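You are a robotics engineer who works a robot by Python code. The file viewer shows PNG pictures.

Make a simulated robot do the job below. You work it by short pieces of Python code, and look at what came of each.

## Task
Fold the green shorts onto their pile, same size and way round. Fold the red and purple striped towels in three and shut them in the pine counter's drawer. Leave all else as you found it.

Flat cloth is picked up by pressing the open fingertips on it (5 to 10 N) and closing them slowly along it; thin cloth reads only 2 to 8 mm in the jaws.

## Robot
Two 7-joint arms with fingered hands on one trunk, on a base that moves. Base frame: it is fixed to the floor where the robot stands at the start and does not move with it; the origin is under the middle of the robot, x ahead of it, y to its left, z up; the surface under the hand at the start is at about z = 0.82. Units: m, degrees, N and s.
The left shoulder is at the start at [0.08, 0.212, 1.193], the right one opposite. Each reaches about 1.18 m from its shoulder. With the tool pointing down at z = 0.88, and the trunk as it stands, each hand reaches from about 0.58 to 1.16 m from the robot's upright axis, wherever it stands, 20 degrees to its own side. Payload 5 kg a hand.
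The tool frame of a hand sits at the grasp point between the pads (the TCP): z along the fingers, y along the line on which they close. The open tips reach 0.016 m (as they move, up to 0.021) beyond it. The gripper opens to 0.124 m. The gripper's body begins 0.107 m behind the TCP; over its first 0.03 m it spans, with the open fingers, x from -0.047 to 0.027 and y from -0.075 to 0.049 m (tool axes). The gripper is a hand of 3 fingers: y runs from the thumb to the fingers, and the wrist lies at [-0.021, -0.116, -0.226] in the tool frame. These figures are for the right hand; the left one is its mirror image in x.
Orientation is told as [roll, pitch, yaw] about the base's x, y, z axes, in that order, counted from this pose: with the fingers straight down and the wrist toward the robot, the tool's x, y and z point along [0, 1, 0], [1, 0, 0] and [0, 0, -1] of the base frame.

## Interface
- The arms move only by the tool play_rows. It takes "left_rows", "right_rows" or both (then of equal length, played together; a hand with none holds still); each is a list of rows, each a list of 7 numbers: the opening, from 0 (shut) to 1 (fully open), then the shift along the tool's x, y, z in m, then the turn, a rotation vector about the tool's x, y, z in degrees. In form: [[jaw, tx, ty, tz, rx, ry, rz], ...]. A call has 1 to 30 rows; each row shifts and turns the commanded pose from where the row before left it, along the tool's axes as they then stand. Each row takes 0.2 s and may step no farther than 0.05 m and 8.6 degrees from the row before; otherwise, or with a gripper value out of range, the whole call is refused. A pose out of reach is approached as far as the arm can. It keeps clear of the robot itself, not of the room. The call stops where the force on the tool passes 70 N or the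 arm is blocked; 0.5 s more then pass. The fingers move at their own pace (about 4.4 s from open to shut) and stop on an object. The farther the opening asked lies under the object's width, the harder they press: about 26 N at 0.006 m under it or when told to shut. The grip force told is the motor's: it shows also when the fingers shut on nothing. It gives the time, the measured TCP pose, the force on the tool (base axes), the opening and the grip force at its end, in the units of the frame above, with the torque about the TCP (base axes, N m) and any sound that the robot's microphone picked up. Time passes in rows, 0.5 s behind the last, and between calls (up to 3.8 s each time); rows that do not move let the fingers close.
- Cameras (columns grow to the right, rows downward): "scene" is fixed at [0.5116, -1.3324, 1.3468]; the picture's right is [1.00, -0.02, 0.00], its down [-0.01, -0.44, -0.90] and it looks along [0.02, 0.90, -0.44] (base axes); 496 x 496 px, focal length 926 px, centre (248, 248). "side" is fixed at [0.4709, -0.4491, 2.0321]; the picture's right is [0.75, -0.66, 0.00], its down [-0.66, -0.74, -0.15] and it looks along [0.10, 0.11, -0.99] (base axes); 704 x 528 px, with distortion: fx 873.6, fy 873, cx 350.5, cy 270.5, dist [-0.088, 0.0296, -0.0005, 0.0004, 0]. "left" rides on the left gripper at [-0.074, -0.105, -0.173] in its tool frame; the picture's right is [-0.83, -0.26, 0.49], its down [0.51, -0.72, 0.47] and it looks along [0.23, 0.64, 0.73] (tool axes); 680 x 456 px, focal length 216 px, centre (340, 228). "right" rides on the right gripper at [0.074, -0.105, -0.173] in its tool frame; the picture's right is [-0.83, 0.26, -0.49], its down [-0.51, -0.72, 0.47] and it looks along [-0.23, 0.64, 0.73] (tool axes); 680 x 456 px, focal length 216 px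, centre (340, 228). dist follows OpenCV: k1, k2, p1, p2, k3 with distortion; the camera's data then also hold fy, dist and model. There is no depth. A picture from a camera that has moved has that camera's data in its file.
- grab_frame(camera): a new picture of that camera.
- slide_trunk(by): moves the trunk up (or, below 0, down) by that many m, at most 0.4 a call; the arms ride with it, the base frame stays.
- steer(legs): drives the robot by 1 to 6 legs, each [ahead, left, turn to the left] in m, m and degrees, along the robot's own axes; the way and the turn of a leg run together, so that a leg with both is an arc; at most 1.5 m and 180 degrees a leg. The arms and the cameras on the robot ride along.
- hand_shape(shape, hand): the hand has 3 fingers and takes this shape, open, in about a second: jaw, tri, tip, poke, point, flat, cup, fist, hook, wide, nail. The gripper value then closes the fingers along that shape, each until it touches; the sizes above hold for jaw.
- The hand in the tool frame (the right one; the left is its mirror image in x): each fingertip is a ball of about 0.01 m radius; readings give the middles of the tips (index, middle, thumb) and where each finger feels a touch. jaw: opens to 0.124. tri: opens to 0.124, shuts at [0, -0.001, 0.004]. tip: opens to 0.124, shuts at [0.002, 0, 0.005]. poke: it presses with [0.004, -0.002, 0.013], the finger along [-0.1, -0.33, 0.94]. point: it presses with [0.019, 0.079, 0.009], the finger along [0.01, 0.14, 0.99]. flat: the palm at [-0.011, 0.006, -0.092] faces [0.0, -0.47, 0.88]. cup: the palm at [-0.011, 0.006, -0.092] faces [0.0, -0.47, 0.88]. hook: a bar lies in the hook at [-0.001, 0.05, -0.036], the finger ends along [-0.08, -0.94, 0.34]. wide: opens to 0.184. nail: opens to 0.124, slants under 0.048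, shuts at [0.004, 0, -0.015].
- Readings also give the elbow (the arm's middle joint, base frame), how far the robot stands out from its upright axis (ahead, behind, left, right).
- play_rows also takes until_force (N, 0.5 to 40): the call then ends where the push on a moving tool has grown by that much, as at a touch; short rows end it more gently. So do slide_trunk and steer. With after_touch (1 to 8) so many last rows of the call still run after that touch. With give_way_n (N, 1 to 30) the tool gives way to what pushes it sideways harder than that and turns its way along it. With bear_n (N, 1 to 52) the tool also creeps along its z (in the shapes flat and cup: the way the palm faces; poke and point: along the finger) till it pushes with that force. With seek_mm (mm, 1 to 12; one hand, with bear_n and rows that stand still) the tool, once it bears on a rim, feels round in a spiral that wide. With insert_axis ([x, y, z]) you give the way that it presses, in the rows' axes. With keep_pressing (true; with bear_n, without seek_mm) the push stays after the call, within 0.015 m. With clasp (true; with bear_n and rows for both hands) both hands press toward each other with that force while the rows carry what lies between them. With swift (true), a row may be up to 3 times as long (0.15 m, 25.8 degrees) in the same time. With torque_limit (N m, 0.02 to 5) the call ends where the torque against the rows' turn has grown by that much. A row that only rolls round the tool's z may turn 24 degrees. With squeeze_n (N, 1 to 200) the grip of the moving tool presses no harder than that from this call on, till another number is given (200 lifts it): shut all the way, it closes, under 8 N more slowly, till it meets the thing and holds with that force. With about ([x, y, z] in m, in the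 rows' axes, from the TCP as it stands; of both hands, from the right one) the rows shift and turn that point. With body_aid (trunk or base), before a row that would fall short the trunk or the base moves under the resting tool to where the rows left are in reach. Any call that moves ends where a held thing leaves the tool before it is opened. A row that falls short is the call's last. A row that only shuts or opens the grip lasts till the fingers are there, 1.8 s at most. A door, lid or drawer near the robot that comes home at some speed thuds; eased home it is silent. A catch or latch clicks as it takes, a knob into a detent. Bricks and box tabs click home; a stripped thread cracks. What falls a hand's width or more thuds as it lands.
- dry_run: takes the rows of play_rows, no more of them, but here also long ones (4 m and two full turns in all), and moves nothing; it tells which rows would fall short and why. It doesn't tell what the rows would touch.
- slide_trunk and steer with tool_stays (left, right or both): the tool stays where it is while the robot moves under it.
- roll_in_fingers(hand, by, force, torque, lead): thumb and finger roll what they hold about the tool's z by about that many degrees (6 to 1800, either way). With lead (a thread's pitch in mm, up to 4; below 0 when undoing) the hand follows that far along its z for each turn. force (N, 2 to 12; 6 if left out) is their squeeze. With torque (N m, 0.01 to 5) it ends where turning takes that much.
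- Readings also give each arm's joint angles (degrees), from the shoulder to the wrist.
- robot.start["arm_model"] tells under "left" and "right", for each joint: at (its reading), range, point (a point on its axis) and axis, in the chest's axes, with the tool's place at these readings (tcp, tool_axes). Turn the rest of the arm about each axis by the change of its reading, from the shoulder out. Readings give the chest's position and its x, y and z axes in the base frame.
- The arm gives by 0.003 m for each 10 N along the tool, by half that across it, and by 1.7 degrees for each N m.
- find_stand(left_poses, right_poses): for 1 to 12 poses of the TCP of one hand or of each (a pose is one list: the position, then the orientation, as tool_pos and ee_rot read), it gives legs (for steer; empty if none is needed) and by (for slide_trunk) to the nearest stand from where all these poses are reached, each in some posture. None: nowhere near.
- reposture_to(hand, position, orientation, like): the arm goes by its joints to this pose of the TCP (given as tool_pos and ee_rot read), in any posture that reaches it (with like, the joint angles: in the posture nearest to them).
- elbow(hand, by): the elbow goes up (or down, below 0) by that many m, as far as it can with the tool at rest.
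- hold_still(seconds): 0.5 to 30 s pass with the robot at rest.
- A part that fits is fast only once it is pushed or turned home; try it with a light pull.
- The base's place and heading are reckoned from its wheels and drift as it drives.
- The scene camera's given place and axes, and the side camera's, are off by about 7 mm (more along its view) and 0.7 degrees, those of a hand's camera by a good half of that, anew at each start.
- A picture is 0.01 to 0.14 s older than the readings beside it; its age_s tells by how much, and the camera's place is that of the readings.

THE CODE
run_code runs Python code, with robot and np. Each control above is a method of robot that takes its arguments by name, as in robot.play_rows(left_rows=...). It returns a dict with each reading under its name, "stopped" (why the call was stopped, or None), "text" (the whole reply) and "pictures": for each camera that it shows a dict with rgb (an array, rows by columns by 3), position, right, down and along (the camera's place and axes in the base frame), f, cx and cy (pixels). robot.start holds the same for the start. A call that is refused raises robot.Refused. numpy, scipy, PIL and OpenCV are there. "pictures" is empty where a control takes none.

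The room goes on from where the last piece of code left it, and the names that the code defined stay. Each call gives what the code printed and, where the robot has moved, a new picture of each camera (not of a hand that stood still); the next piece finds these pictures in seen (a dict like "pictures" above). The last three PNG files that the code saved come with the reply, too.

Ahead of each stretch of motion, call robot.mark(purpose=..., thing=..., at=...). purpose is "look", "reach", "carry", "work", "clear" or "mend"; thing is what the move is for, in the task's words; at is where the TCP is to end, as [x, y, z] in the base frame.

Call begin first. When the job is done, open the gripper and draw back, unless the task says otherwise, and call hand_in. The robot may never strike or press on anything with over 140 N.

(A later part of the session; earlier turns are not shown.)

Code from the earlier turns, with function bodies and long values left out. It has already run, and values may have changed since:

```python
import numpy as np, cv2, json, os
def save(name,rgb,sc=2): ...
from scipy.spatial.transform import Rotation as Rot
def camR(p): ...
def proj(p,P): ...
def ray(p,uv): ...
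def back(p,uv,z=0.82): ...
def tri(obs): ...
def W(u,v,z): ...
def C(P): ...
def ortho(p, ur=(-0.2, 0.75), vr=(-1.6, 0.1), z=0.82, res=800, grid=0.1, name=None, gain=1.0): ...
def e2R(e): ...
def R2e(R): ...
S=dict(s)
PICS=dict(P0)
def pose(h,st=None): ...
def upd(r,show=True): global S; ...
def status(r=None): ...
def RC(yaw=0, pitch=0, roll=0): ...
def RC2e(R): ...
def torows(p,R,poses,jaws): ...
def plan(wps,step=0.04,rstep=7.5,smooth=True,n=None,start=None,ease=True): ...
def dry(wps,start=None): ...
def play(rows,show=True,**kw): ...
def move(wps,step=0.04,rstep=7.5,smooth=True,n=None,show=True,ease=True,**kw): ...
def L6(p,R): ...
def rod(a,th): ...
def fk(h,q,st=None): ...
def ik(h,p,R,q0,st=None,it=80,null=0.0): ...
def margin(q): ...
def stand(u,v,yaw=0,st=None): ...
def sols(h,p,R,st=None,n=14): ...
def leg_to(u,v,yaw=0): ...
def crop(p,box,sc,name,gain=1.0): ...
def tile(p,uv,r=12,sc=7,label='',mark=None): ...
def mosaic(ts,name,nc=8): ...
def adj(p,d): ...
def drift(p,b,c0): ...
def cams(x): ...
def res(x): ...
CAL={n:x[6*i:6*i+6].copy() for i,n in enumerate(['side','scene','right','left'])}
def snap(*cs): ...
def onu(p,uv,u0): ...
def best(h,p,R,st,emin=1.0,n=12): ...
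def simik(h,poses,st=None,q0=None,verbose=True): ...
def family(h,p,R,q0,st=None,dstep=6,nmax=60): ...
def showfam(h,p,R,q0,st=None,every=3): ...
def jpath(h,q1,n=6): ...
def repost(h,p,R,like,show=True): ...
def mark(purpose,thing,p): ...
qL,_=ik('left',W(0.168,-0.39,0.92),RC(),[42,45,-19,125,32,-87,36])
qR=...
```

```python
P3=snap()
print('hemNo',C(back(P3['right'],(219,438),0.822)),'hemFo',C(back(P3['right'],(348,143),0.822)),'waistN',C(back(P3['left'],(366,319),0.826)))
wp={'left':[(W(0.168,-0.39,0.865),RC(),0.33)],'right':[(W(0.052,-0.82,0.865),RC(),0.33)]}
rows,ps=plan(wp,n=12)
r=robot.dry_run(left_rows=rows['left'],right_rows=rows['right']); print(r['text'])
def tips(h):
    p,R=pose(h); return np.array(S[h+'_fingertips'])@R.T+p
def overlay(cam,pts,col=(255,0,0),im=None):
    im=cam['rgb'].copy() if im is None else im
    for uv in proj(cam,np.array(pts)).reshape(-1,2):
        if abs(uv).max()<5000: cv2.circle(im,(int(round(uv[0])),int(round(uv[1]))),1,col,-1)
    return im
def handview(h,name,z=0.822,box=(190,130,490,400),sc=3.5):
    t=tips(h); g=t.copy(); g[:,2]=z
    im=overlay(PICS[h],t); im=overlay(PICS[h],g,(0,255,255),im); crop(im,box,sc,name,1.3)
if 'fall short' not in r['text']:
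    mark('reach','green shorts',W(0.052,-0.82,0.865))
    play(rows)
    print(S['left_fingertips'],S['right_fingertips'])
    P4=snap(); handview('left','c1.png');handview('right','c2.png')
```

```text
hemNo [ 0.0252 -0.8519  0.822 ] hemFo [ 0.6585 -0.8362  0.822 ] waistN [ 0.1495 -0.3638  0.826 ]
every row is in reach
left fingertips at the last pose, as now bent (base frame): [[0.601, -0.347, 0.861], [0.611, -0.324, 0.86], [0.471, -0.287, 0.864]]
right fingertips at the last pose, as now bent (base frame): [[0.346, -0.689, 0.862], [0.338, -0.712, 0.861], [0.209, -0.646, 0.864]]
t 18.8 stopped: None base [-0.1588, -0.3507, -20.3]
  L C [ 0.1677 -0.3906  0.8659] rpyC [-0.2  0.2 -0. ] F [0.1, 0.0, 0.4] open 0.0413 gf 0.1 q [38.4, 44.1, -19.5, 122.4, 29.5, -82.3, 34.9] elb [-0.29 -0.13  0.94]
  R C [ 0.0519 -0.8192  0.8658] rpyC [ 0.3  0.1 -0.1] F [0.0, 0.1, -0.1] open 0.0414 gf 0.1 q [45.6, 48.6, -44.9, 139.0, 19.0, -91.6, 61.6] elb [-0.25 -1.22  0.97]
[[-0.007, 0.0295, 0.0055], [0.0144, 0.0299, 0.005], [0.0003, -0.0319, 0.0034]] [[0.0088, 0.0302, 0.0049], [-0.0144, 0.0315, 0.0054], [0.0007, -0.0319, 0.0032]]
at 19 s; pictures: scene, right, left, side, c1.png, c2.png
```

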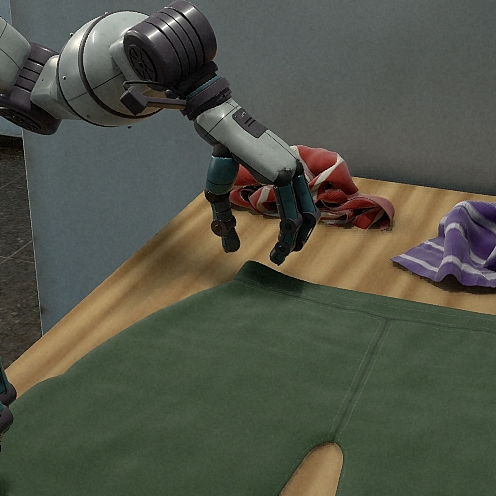

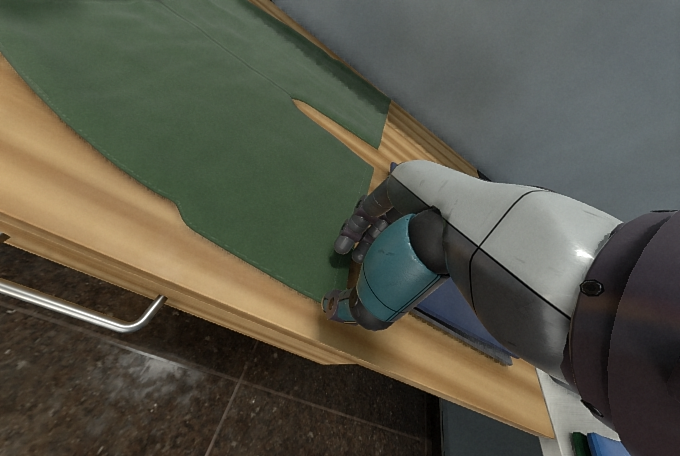

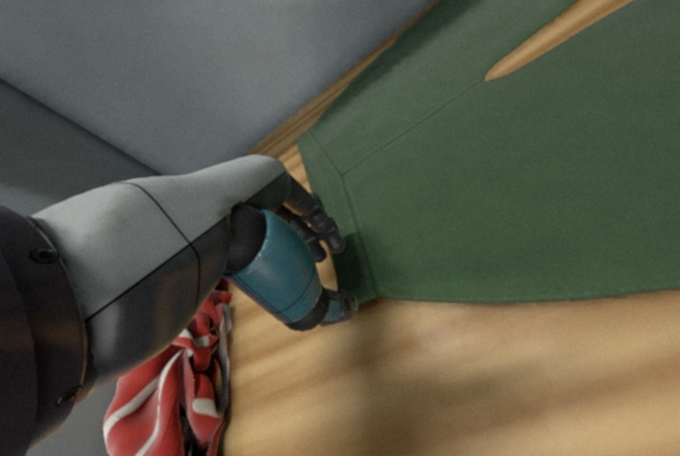

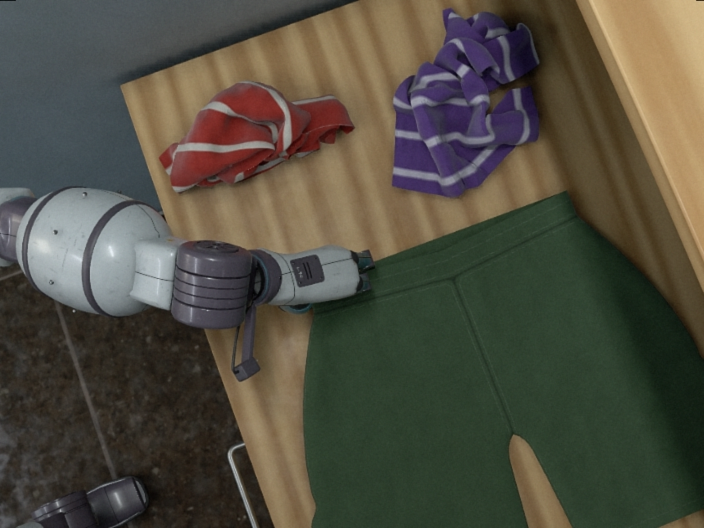

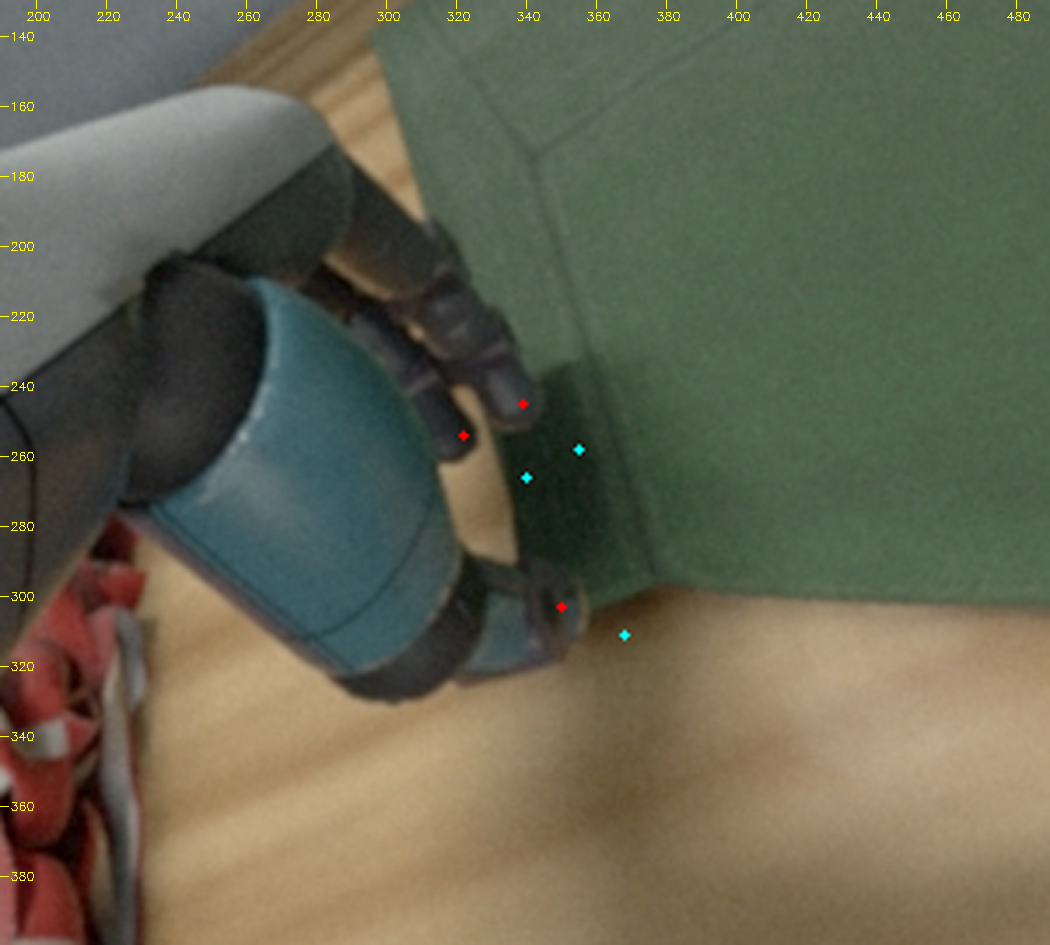

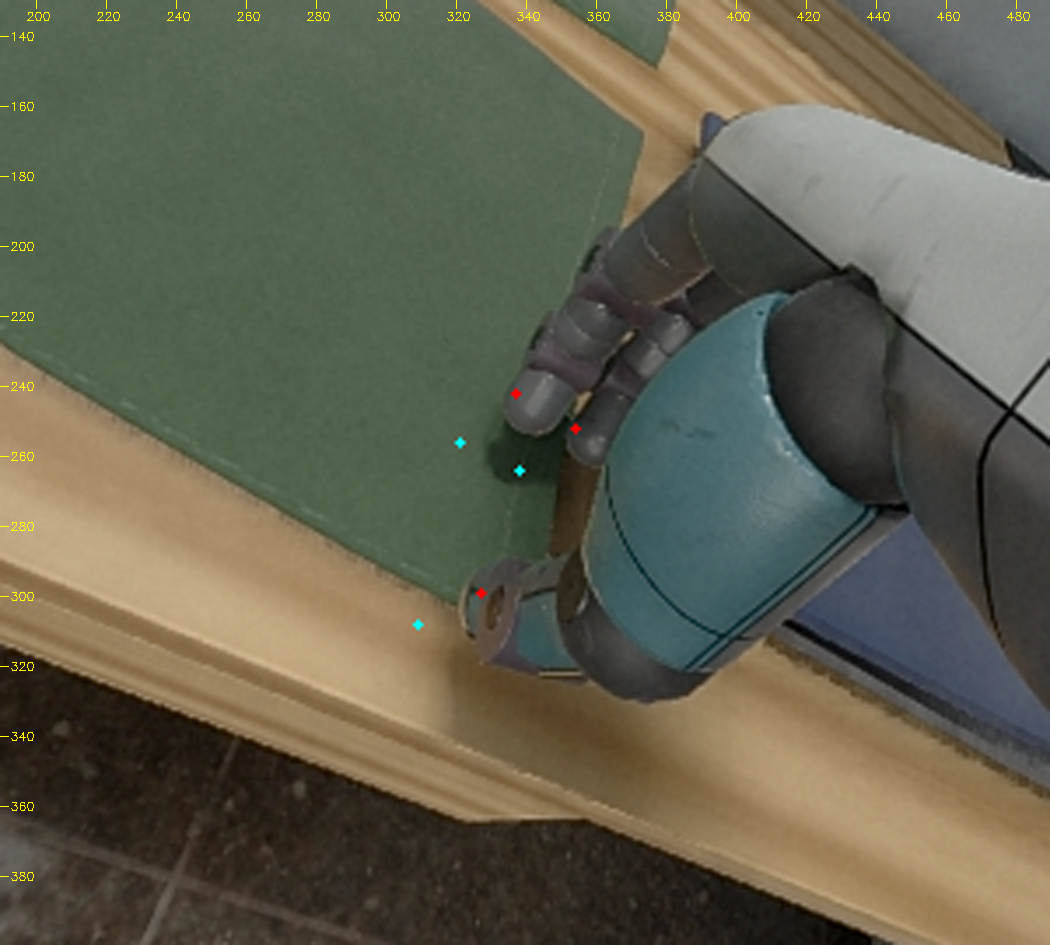

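```python
mark('reach','green shorts',W(0.052,-0.82,0.836))
move({'left':[(W(0.168,-0.394,0.843),RC(),0.33)],'right':[(W(0.052,-0.82,0.843),RC(),0.33)]},n=2)
def still(j,n): return [[float(j),0,0,0,0,0,0] for _ in range(n)]
r=play({'left':still(0.33,6),'right':still(0.33,6)},bear_n=7); print(r['text'])
```

```text
t 19.5 stopped: None base [-0.1588, -0.3507, -20.3]
  L C [ 0.1676 -0.3932  0.8423] rpyC [ 0.5  0.  -0. ] F [0.2, 0.2, 0.3] open 0.0413 gf 0.0 q [37.0, 43.4, -20.6, 121.3, 26.9, -80.3, 34.9] elb [-0.3  -0.14  0.94]
  R C [ 0.0524 -0.8203  0.8429] rpyC [-0.2  0.  -0.1] F [-0.5, -0.2, -0.3] open 0.0414 gf 0.1 q [43.8, 48.5, -46.0, 137.4, 16.4, -89.4, 61.5] elb [-0.26 -1.22  0.97]
t 21.3 stopped: None base [-0.1588, -0.3506, -20.3]
  L C [ 0.1673 -0.3938  0.8323] rpyC [ 0.2 -0.3 -0. ] F [0.8, 0.2, 6.1] open 0.0414 gf 0.0 q [36.0, 43.2, -20.7, 120.7, 26.1, -78.7, 34.9] elb [-0.31 -0.14  0.93]
  R C [ 0.0523 -0.8203  0.8374] rpyC [-0.2 -0.5 -0.2] F [-0.2, -0.8, 6.8] open 0.0422 gf 0.1 q [43.2, 48.5, -46.2, 137.1, 15.2, -88.6, 61.6] elb [-0.27 -1.22  0.97]
time_s: 21.3
left_tool_pos: [0.5365, -0.3163, 0.8323]
left_ee_rot: [0.2, -0.3, -21.1]
left_ft_force: [0.8, 0.2, 6.1]
left_mean force: [0.55, 0.08, 2.64]
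left_moment: [-0.06, -0.1, 0.01]
left_opening: 0.0414
left_gripper_force: 0.0
left_shape: jaw
left_fingertips: [[-0.007, 0.0295, 0.0055], [0.0144, 0.0299, 0.005], [0.0003, -0.0319, 0.0034]]
left_joint angles: [36.0, 43.2, -20.7, 120.7, 26.1, -78.7, 34.9]
left_elbow: [0.186, 0.089, 0.9331]
right_tool_pos: [0.2757, -0.6728, 0.8374]
right_ee_rot: [-0.2, -0.5, -21.3]
right_ft_force: [-0.2, -0.8, 6.8]
right_mean force: [0.03, -0.61, 4.57]
right_moment: [-0.13, -0.31, 0.01]
right_opening: 0.0422
right_gripper_force: 0.1
right_shape: jaw
right_fingertips: [[0.0091, 0.0296, 0.0041], [-0.0144, 0.0298, 0.0048], [0.0007, -0.0319, 0.0032]]
right_joint angles: [43.2, 48.5, -46.2, 137.1, 15.2, -88.6, 61.6]
right_elbow: [-0.167, -0.9339, 0.9669]
left joints allow a turn about the tool's z of: [220.0, -60.0]
right joints allow a turn about the tool's z of: [30.0, -260.0]
trunk travel left (down, up): [-0.468, 0.096]
robot x, y, heading: [-0.1588, -0.3506, -20.3]
stands out: [0.72, 0.26, 0.63, 0.65]
chest position: [-0.1188, -0.3625, 1.284]
chest axes: [[0.8575, -0.3191, -0.4035], [0.3488, 0.9372, 0.0], [0.3781, -0.1408, 0.915]]
at 21 s; pictures: scene, right, left, side
```

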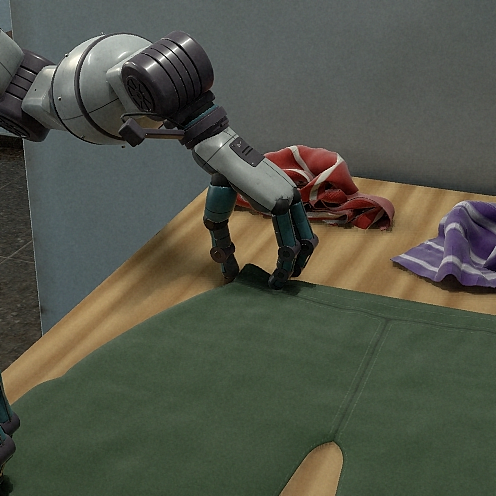

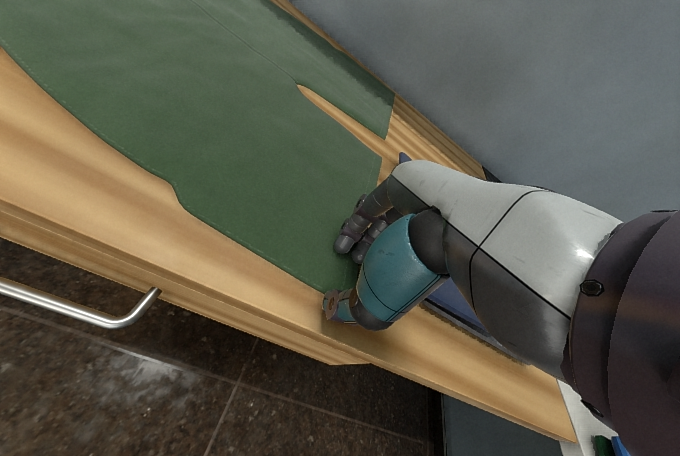

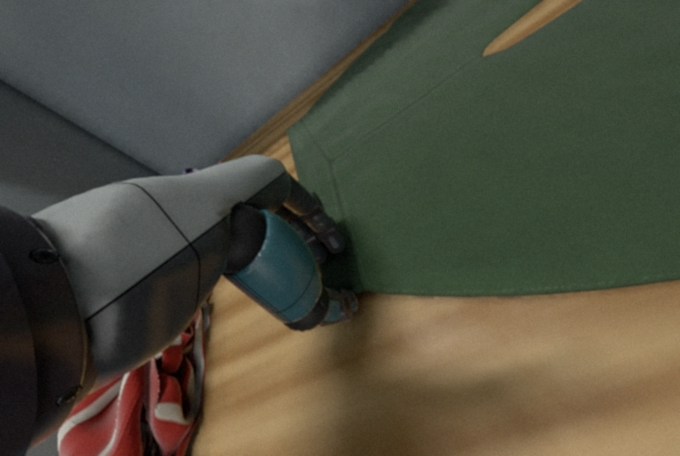

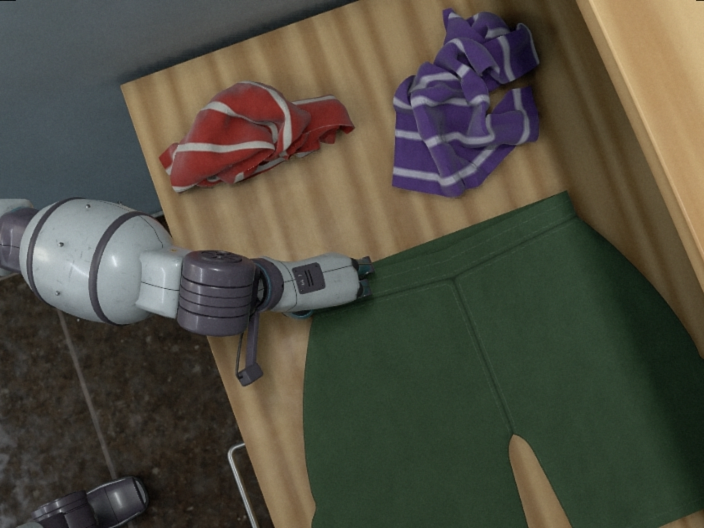

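```python
status()
def closerows(h,j0,n=10,tilt=0.0,hold=3):
    rows=[]
    if tilt:
        R=pose(h)[1]
        for k in range(2): rows.append([float(j0),0,0,0,float(tilt/2),0,0])
    for j in np.linspace(j0,0,n+1)[1:]: rows.append([float(j),0,0,0,0,0,0])
    return rows+still(0,hold)
# sign check: turning about tool x by -3 deg lowers the thumb (tool -y) toward +z
print(Rot.from_rotvec([-3,0,0],degrees=True).apply([0,-0.032,0]))
mark('work','green shorts',W(0.052,-0.82,0.836))
r=play({'left':closerows('left',0.33,tilt=-3),'right':closerows('right',0.33,tilt=-3)},bear_n=7)
print(S['left_fingertips'],S['right_fingertips'],S['left_moment'],S['right_moment'])
print([l for l in r['text'].split('\n') if 'touch' in l or 'feel' in l])
P5=snap(); crop(P5['scene'],(180,180,340,340),5,'c1.png',1.4); crop(P5['right'],(250,190,430,350),5,'c2.png',1.4);crop(P5['left'],(250,190,430,350),5,'c3.png',1.4);
```

```text
t 21.3 stopped: None base [-0.1588, -0.3506, -20.3]
  L C [ 0.1673 -0.3938  0.8323] rpyC [ 0.2 -0.3 -0. ] F [0.8, 0.2, 6.1] open 0.0414 gf 0.0 q [36.0, 43.2, -20.7, 120.7, 26.1, -78.7, 34.9] elb [-0.31 -0.14  0.93]
  R C [ 0.0523 -0.8203  0.8374] rpyC [-0.2 -0.5 -0.2] F [-0.2, -0.8, 6.8] open 0.0422 gf 0.1 q [43.2, 48.5, -46.2, 137.1, 15.2, -88.6, 61.6] elb [-0.27 -1.22  0.97]
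[ 0.     -0.032   0.0017]
t 30.6 stopped: None base [-0.1588, -0.3506, -20.3]
  L C [ 0.1676 -0.3931  0.8313] rpyC [ 0.1 -3.4  0.2] F [1.9, 0.5, 7.1] open 0.0045 gf 26.1 q [33.9, 43.3, -20.0, 121.7, 23.6, -75.7, 35.6] elb [-0.32 -0.14  0.93]
  R C [ 0.0525 -0.8203  0.8361] rpyC [ 0.2 -3.4  0.3] F [0.3, -1.6, 8.3] open 0.0026 gf 26.0 q [41.4, 49.2, -46.3, 137.8, 11.7, -85.9, 62.1] elb [-0.28 -1.23  0.97]
[[-0.0087, 0.0112, 0.0043], [0.0153, 0.0076, 0.003], [-0.001, -0.0092, 0.0019]] [[0.0087, 0.0065, 0.0038], [-0.0162, 0.0068, 0.0019], [-0.0006, -0.0016, -0.0001]] [-0.08, -0.02, -0.01] [0.03, -0.08, 0.0]
[]
at 31 s; pictures: scene, right, left, side, c1.png, c2.png, c3.png
```

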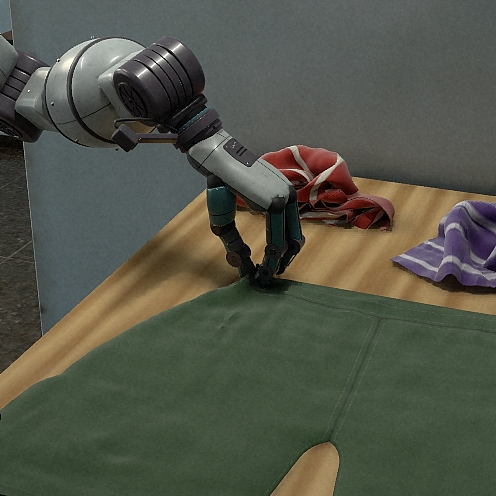

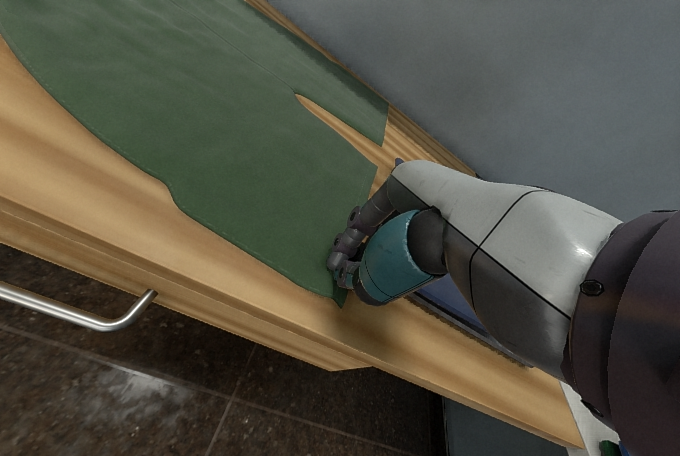

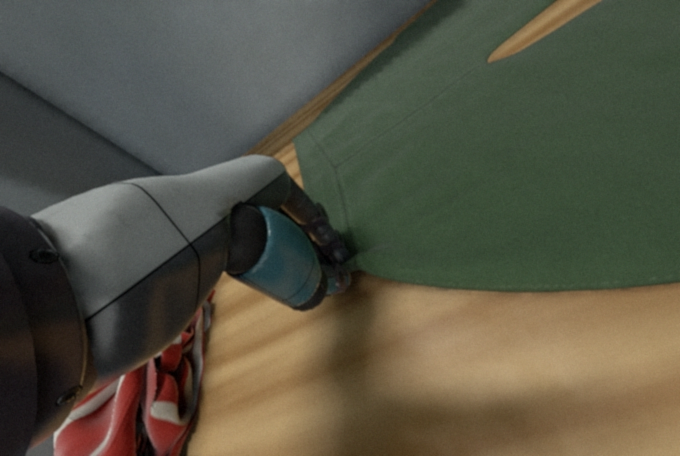

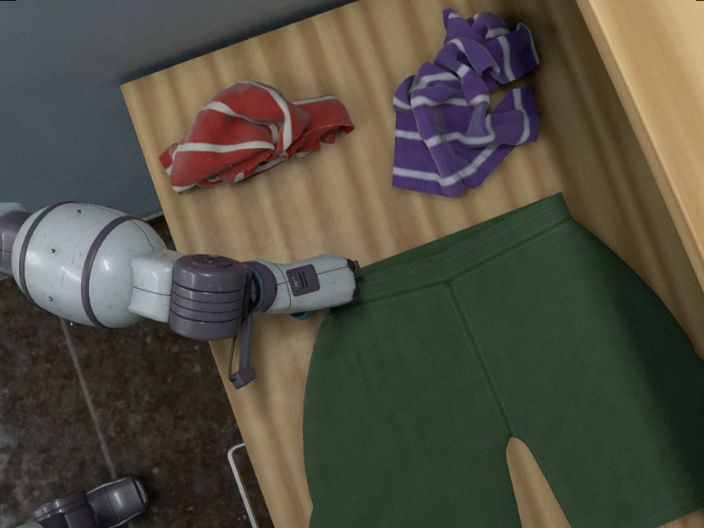

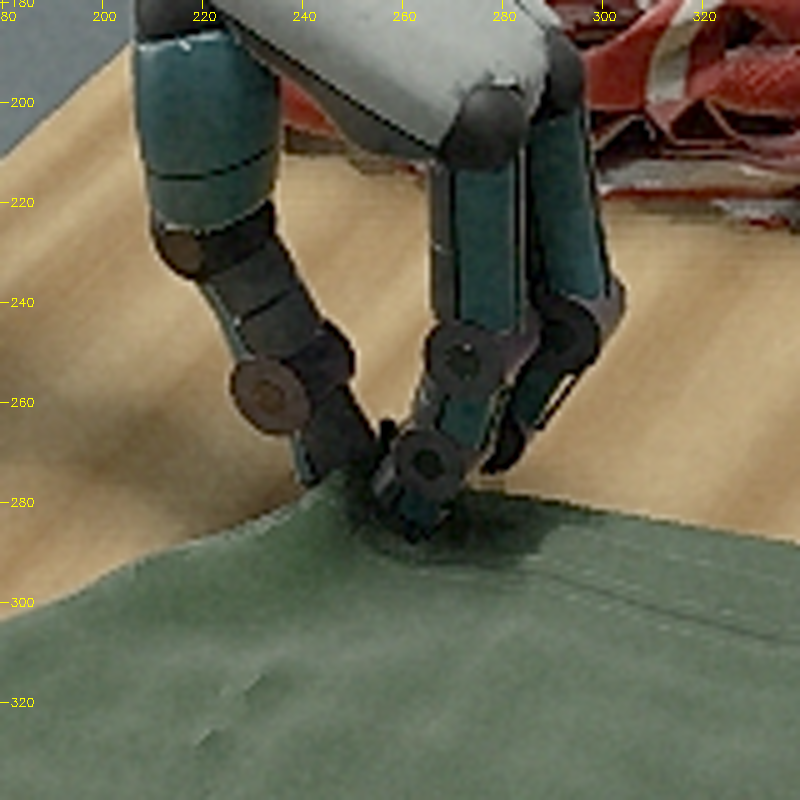

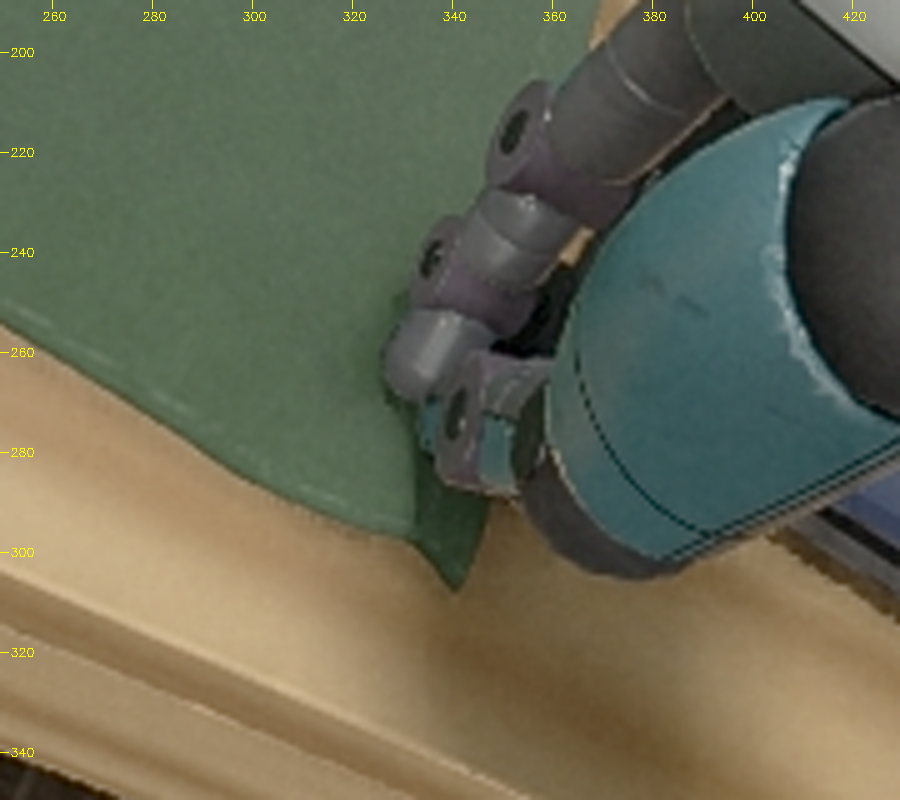

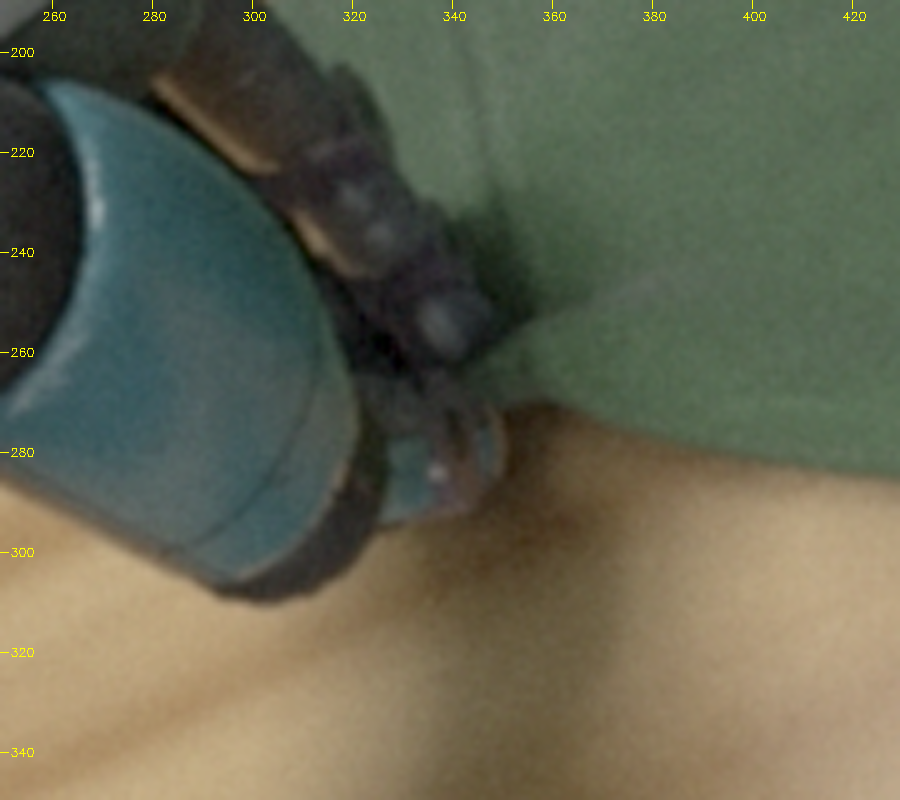

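```python
mark('work','green shorts',W(0.11,-0.82,0.97))
move({'left':[(W(0.172,-0.393,0.855),RC(0,-4),0),(W(0.20,-0.393,0.905),RC(0,-8),0)],'right':[(W(0.06,-0.82,0.87),RC(0,-4),0),(W(0.11,-0.82,0.965),RC(0,-8),0)]},step=0.025)
P6=snap(); crop(P6['right'],(150,100,500,400),3.3,'c2.png',1.4);crop(P6['left'],(250,100,600,400),3.3,'c3.png',1.4);
```

```text
t 32.0 stopped: stopped in row 3 (right hand): the held thing left the tool; the commanded pose is now the measured one base [-0.1588, -0.3507, -20.3]
  L C [ 0.1759 -0.394   0.8627] rpyC [-0.1 -4.3 -0.1] F [-0.1, -0.4, -0.1] open 0.0045 gf 26.0 q [36.2, 43.6, -19.1, 123.0, 25.4, -77.9, 35.3] elb [-0.3  -0.14  0.94]
  R C [ 0.0664 -0.8194  0.8851] rpyC [ 0.  -4.4 -0. ] F [0.0, 0.0, -0.1] open 0.0 gf 17.8 q [45.5, 47.9, -43.7, 139.9, 15.5, -91.2, 60.5] elb [-0.25 -1.22  0.97]
at 32 s; pictures: scene, right, left, side, c2.png, c3.png
```

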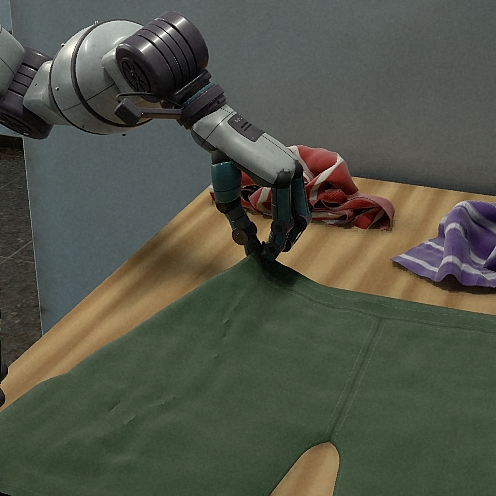

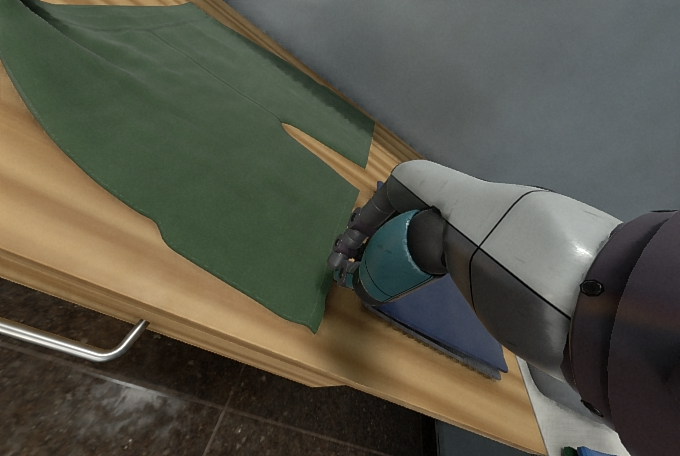

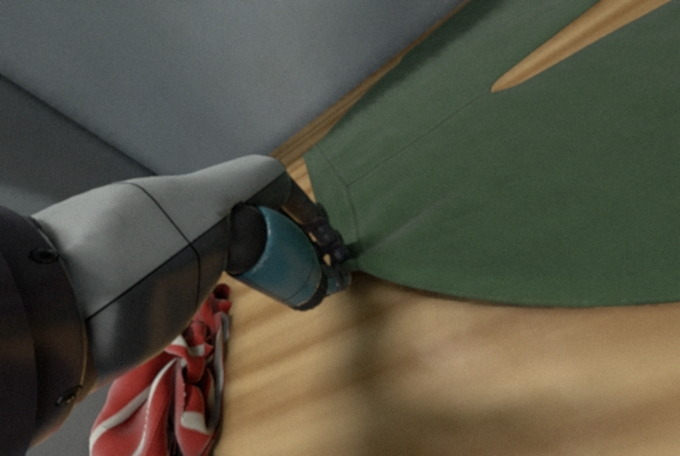

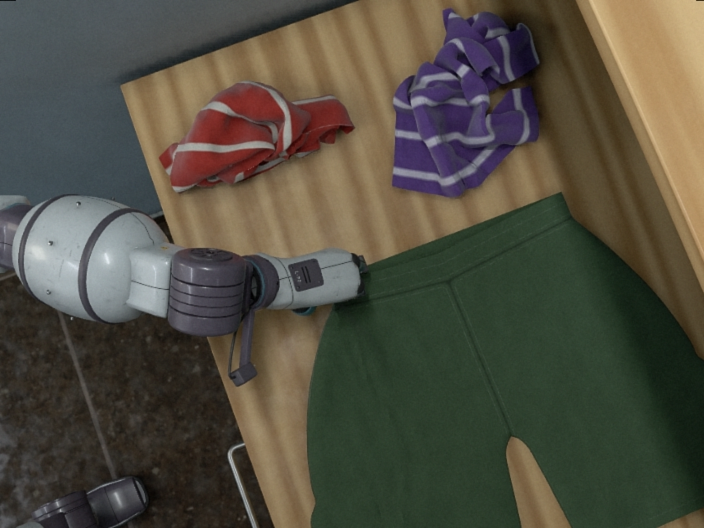

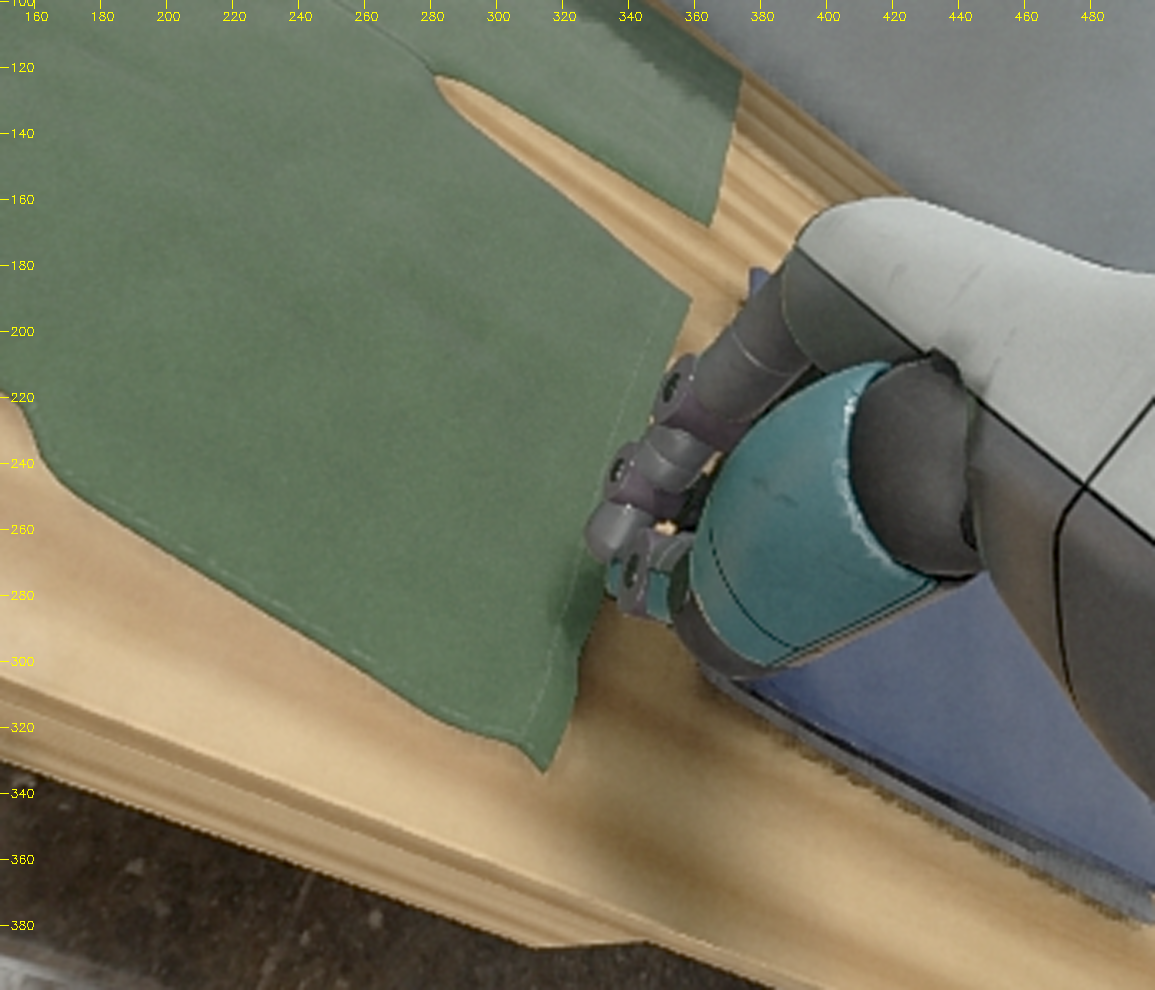

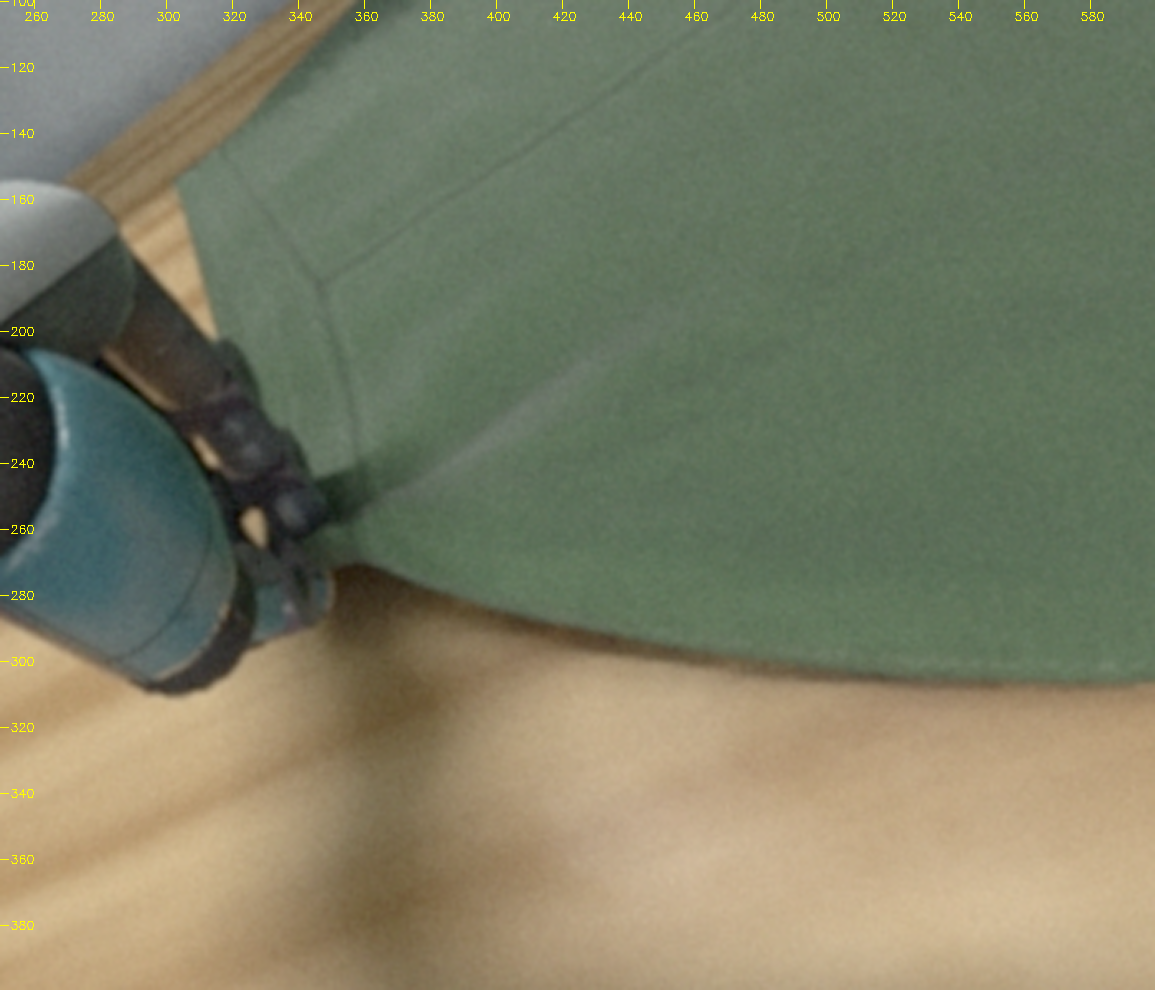

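```python
# refine the hand cameras with the fingertips seen in P4 (ball centres)
tipobs={'right':([[0.0088,0.0302,0.0049],[-0.0144,0.0315,0.0054]],[(341.5,245.5),(358.5,256.5)]),'left':([[-0.007,0.0295,0.0055],[0.0144,0.0299,0.005]],[(337,245),(319,254.5)])}
for h in tipobs:
    raw=P4[h]['raw']; 
    print(h,CAL[h])
for uv in [(314,334),(304,324),(282,317),(240,288),(324,305),(358,190),(168,243)]: print(uv,C(back(P6['right'],uv,0.824)))
ortho(P6['right'],ur=(-0.05,0.35),vr=(-0.95,-0.55),res=2000,z=0.824,grid=0.05,name='c1.png',gain=1.3);
```

```text
right [ 0.0053  0.0025 -0.0019  0.0062 -0.0042 -0.0007]
left [-0.0011  0.0022  0.0058  0.0078  0.0004 -0.0015]
(314, 334) [ 0.0216 -0.838   0.824 ]
(304, 324) [ 0.0265 -0.824   0.824 ]
(282, 317) [ 0.0238 -0.7993  0.824 ]
(240, 288) [ 0.0323 -0.749   0.824 ]
(324, 305) [ 0.055  -0.8397  0.824 ]
(358, 190) [ 0.2927 -0.8411  0.824 ]
(168, 243) [ 0.0417 -0.672   0.824 ]
at 32 s; pictures: c1.png
```

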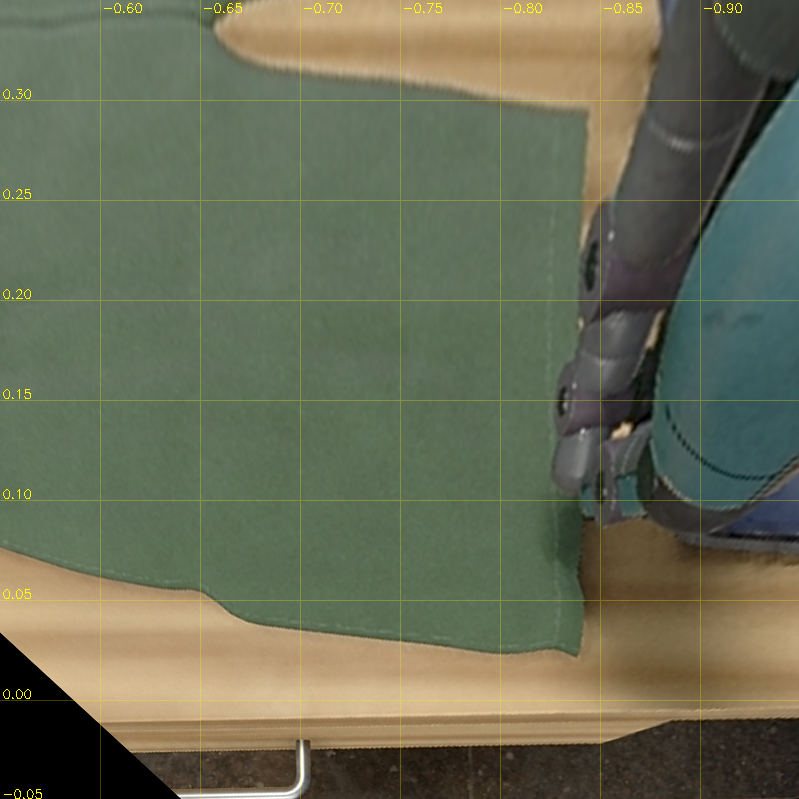

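```python
mark('mend','green shorts',W(0.069,-0.808,0.837))
move({'right':[(W(0.069,-0.808,0.875),RC(0,-3),0.42),(W(0.069,-0.808,0.845),RC(0,-3),0.42)]},n=9,show=False)
r=play({'right':still(0.42,5)},bear_n=8); print(S['right_fingertips'],S['right_moment'])
def cop(h):
    p,R=pose(h); F=R.T@np.array(S[h+'_ft_force']); M=R.T@np.array(S[h+'_moment'])
    return np.round([-M[1]/F[2],M[0]/F[2]],4) if abs(F[2])>1 else None
print('centre of pressure in tool x,y',cop('right'))
P7=snap('right'); crop(P7['right'],(250,190,430,350),5,'c2.png',1.4);
```

```text
t 35.8 stopped: None base [-0.1588, -0.3506, -20.3]
  L C [ 0.1751 -0.3939  0.8628] rpyC [-0.1 -4.3 -0.1] F [-0.1, -0.4, -0.1] open 0.0045 gf 26.5 q [36.2, 43.6, -19.1, 123.0, 25.4, -77.9, 35.3] elb [-0.3  -0.14  0.94]
  R C [ 0.0695 -0.8075  0.8388] rpyC [ 0.2 -2.8 -0.1] F [-1.0, 0.2, 9.2] open 0.0514 gf 0.1 q [43.1, 45.8, -45.8, 135.7, 12.4, -88.0, 60.3] elb [-0.26 -1.21  0.95]
[[0.0092, 0.0354, 0.0046], [-0.0166, 0.0355, 0.0047], [-0.0012, -0.0368, 0.0038]] [0.12, 0.29, 0.02]
centre of pressure in tool x,y [ 0.0009 -0.034 ]
at 36 s; pictures: scene, right, side, c2.png
```

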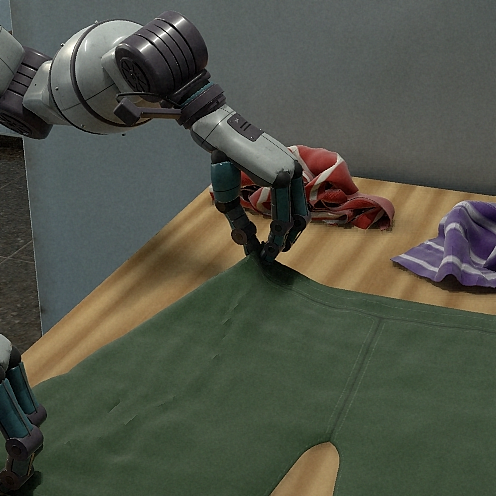

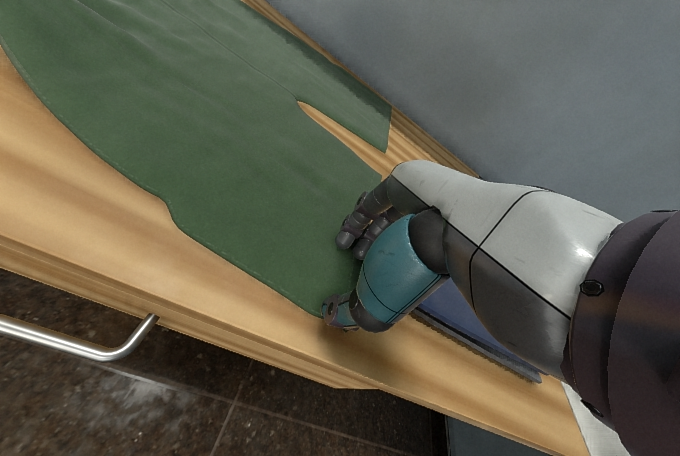

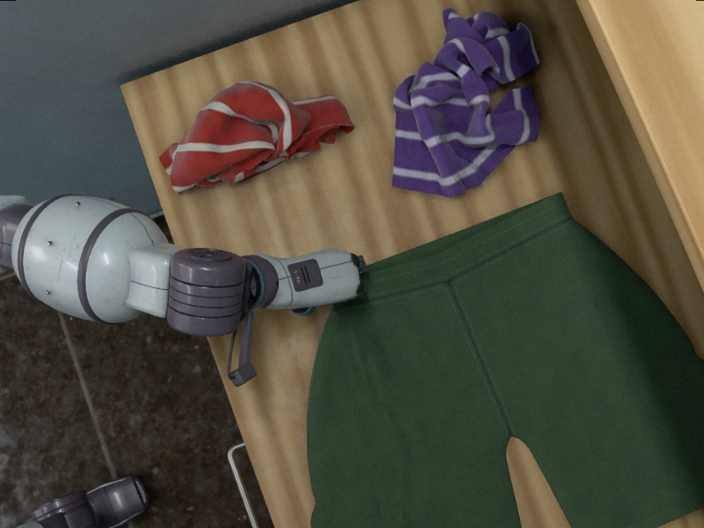

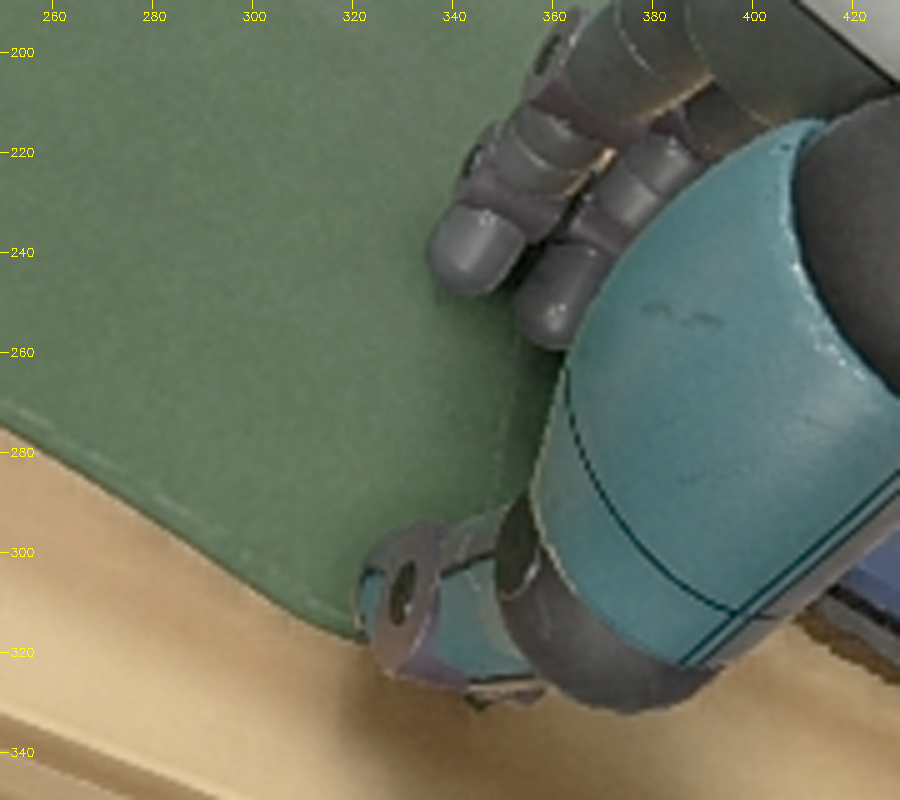

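```python
j=0.42
r=play({'right':[[j,0,0,0,1.1,0,0],[j,0,0,0,1.1,0,0]]+still(j,2)},bear_n=8); print(cop('right'))
c=cop('right'); t=float(np.clip(-c[1]/0.036*1.2,-1.5,1.5)) if abs(c[1])>0.015 else 0
r=play({'right':closerows('right',j,n=12,tilt=t,hold=2)},bear_n=8); print(S['right_fingertips'],cop('right'))
P7=snap('right'); crop(P7['right'],(250,190,430,350),5,'c2.png',1.4);
```

```text
t 36.8 stopped: None base [-0.1588, -0.3506, -20.3]
  L C [ 0.1754 -0.394   0.863 ] rpyC [-0.1 -4.3 -0.1] F [0.0, -0.4, 0.0] open 0.0045 gf 26.2 q [36.2, 43.6, -19.1, 123.0, 25.4, -77.9, 35.3] elb [-0.3  -0.14  0.94]
  R C [ 0.0702 -0.8077  0.8379] rpyC [ 0.2 -0.8 -0.1] F [0.1, -1.4, 6.4] open 0.0509 gf 0.0 q [43.8, 45.4, -45.3, 135.0, 14.8, -89.1, 59.7] elb [-0.26 -1.2   0.95]
[-0.0057 -0.028 ]
t 43.8 stopped: None base [-0.1588, -0.3506, -20.3]
  L C [ 0.1753 -0.3937  0.8631] rpyC [-0.1 -4.3 -0.1] F [-0.2, -0.4, 0.0] open 0.0045 gf 25.7 q [36.2, 43.6, -19.1, 123.0, 25.4, -77.9, 35.3] elb [-0.3  -0.14  0.94]
  R C [ 0.0703 -0.8067  0.8364] rpyC [ 0.1 -0.4  0.1] F [2.2, 0.9, 8.6] open 0.0082 gf 26.1 q [43.9, 45.1, -45.3, 134.7, 15.2, -89.3, 59.3] elb [-0.26 -1.2   0.95]
[[0.0089, 0.0131, 0.0038], [-0.0165, 0.0137, 0.0038], [0.0005, -0.0063, 0.0002]] [0.0147 0.0218]
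at 44 s; pictures: scene, right, side, c2.png
```

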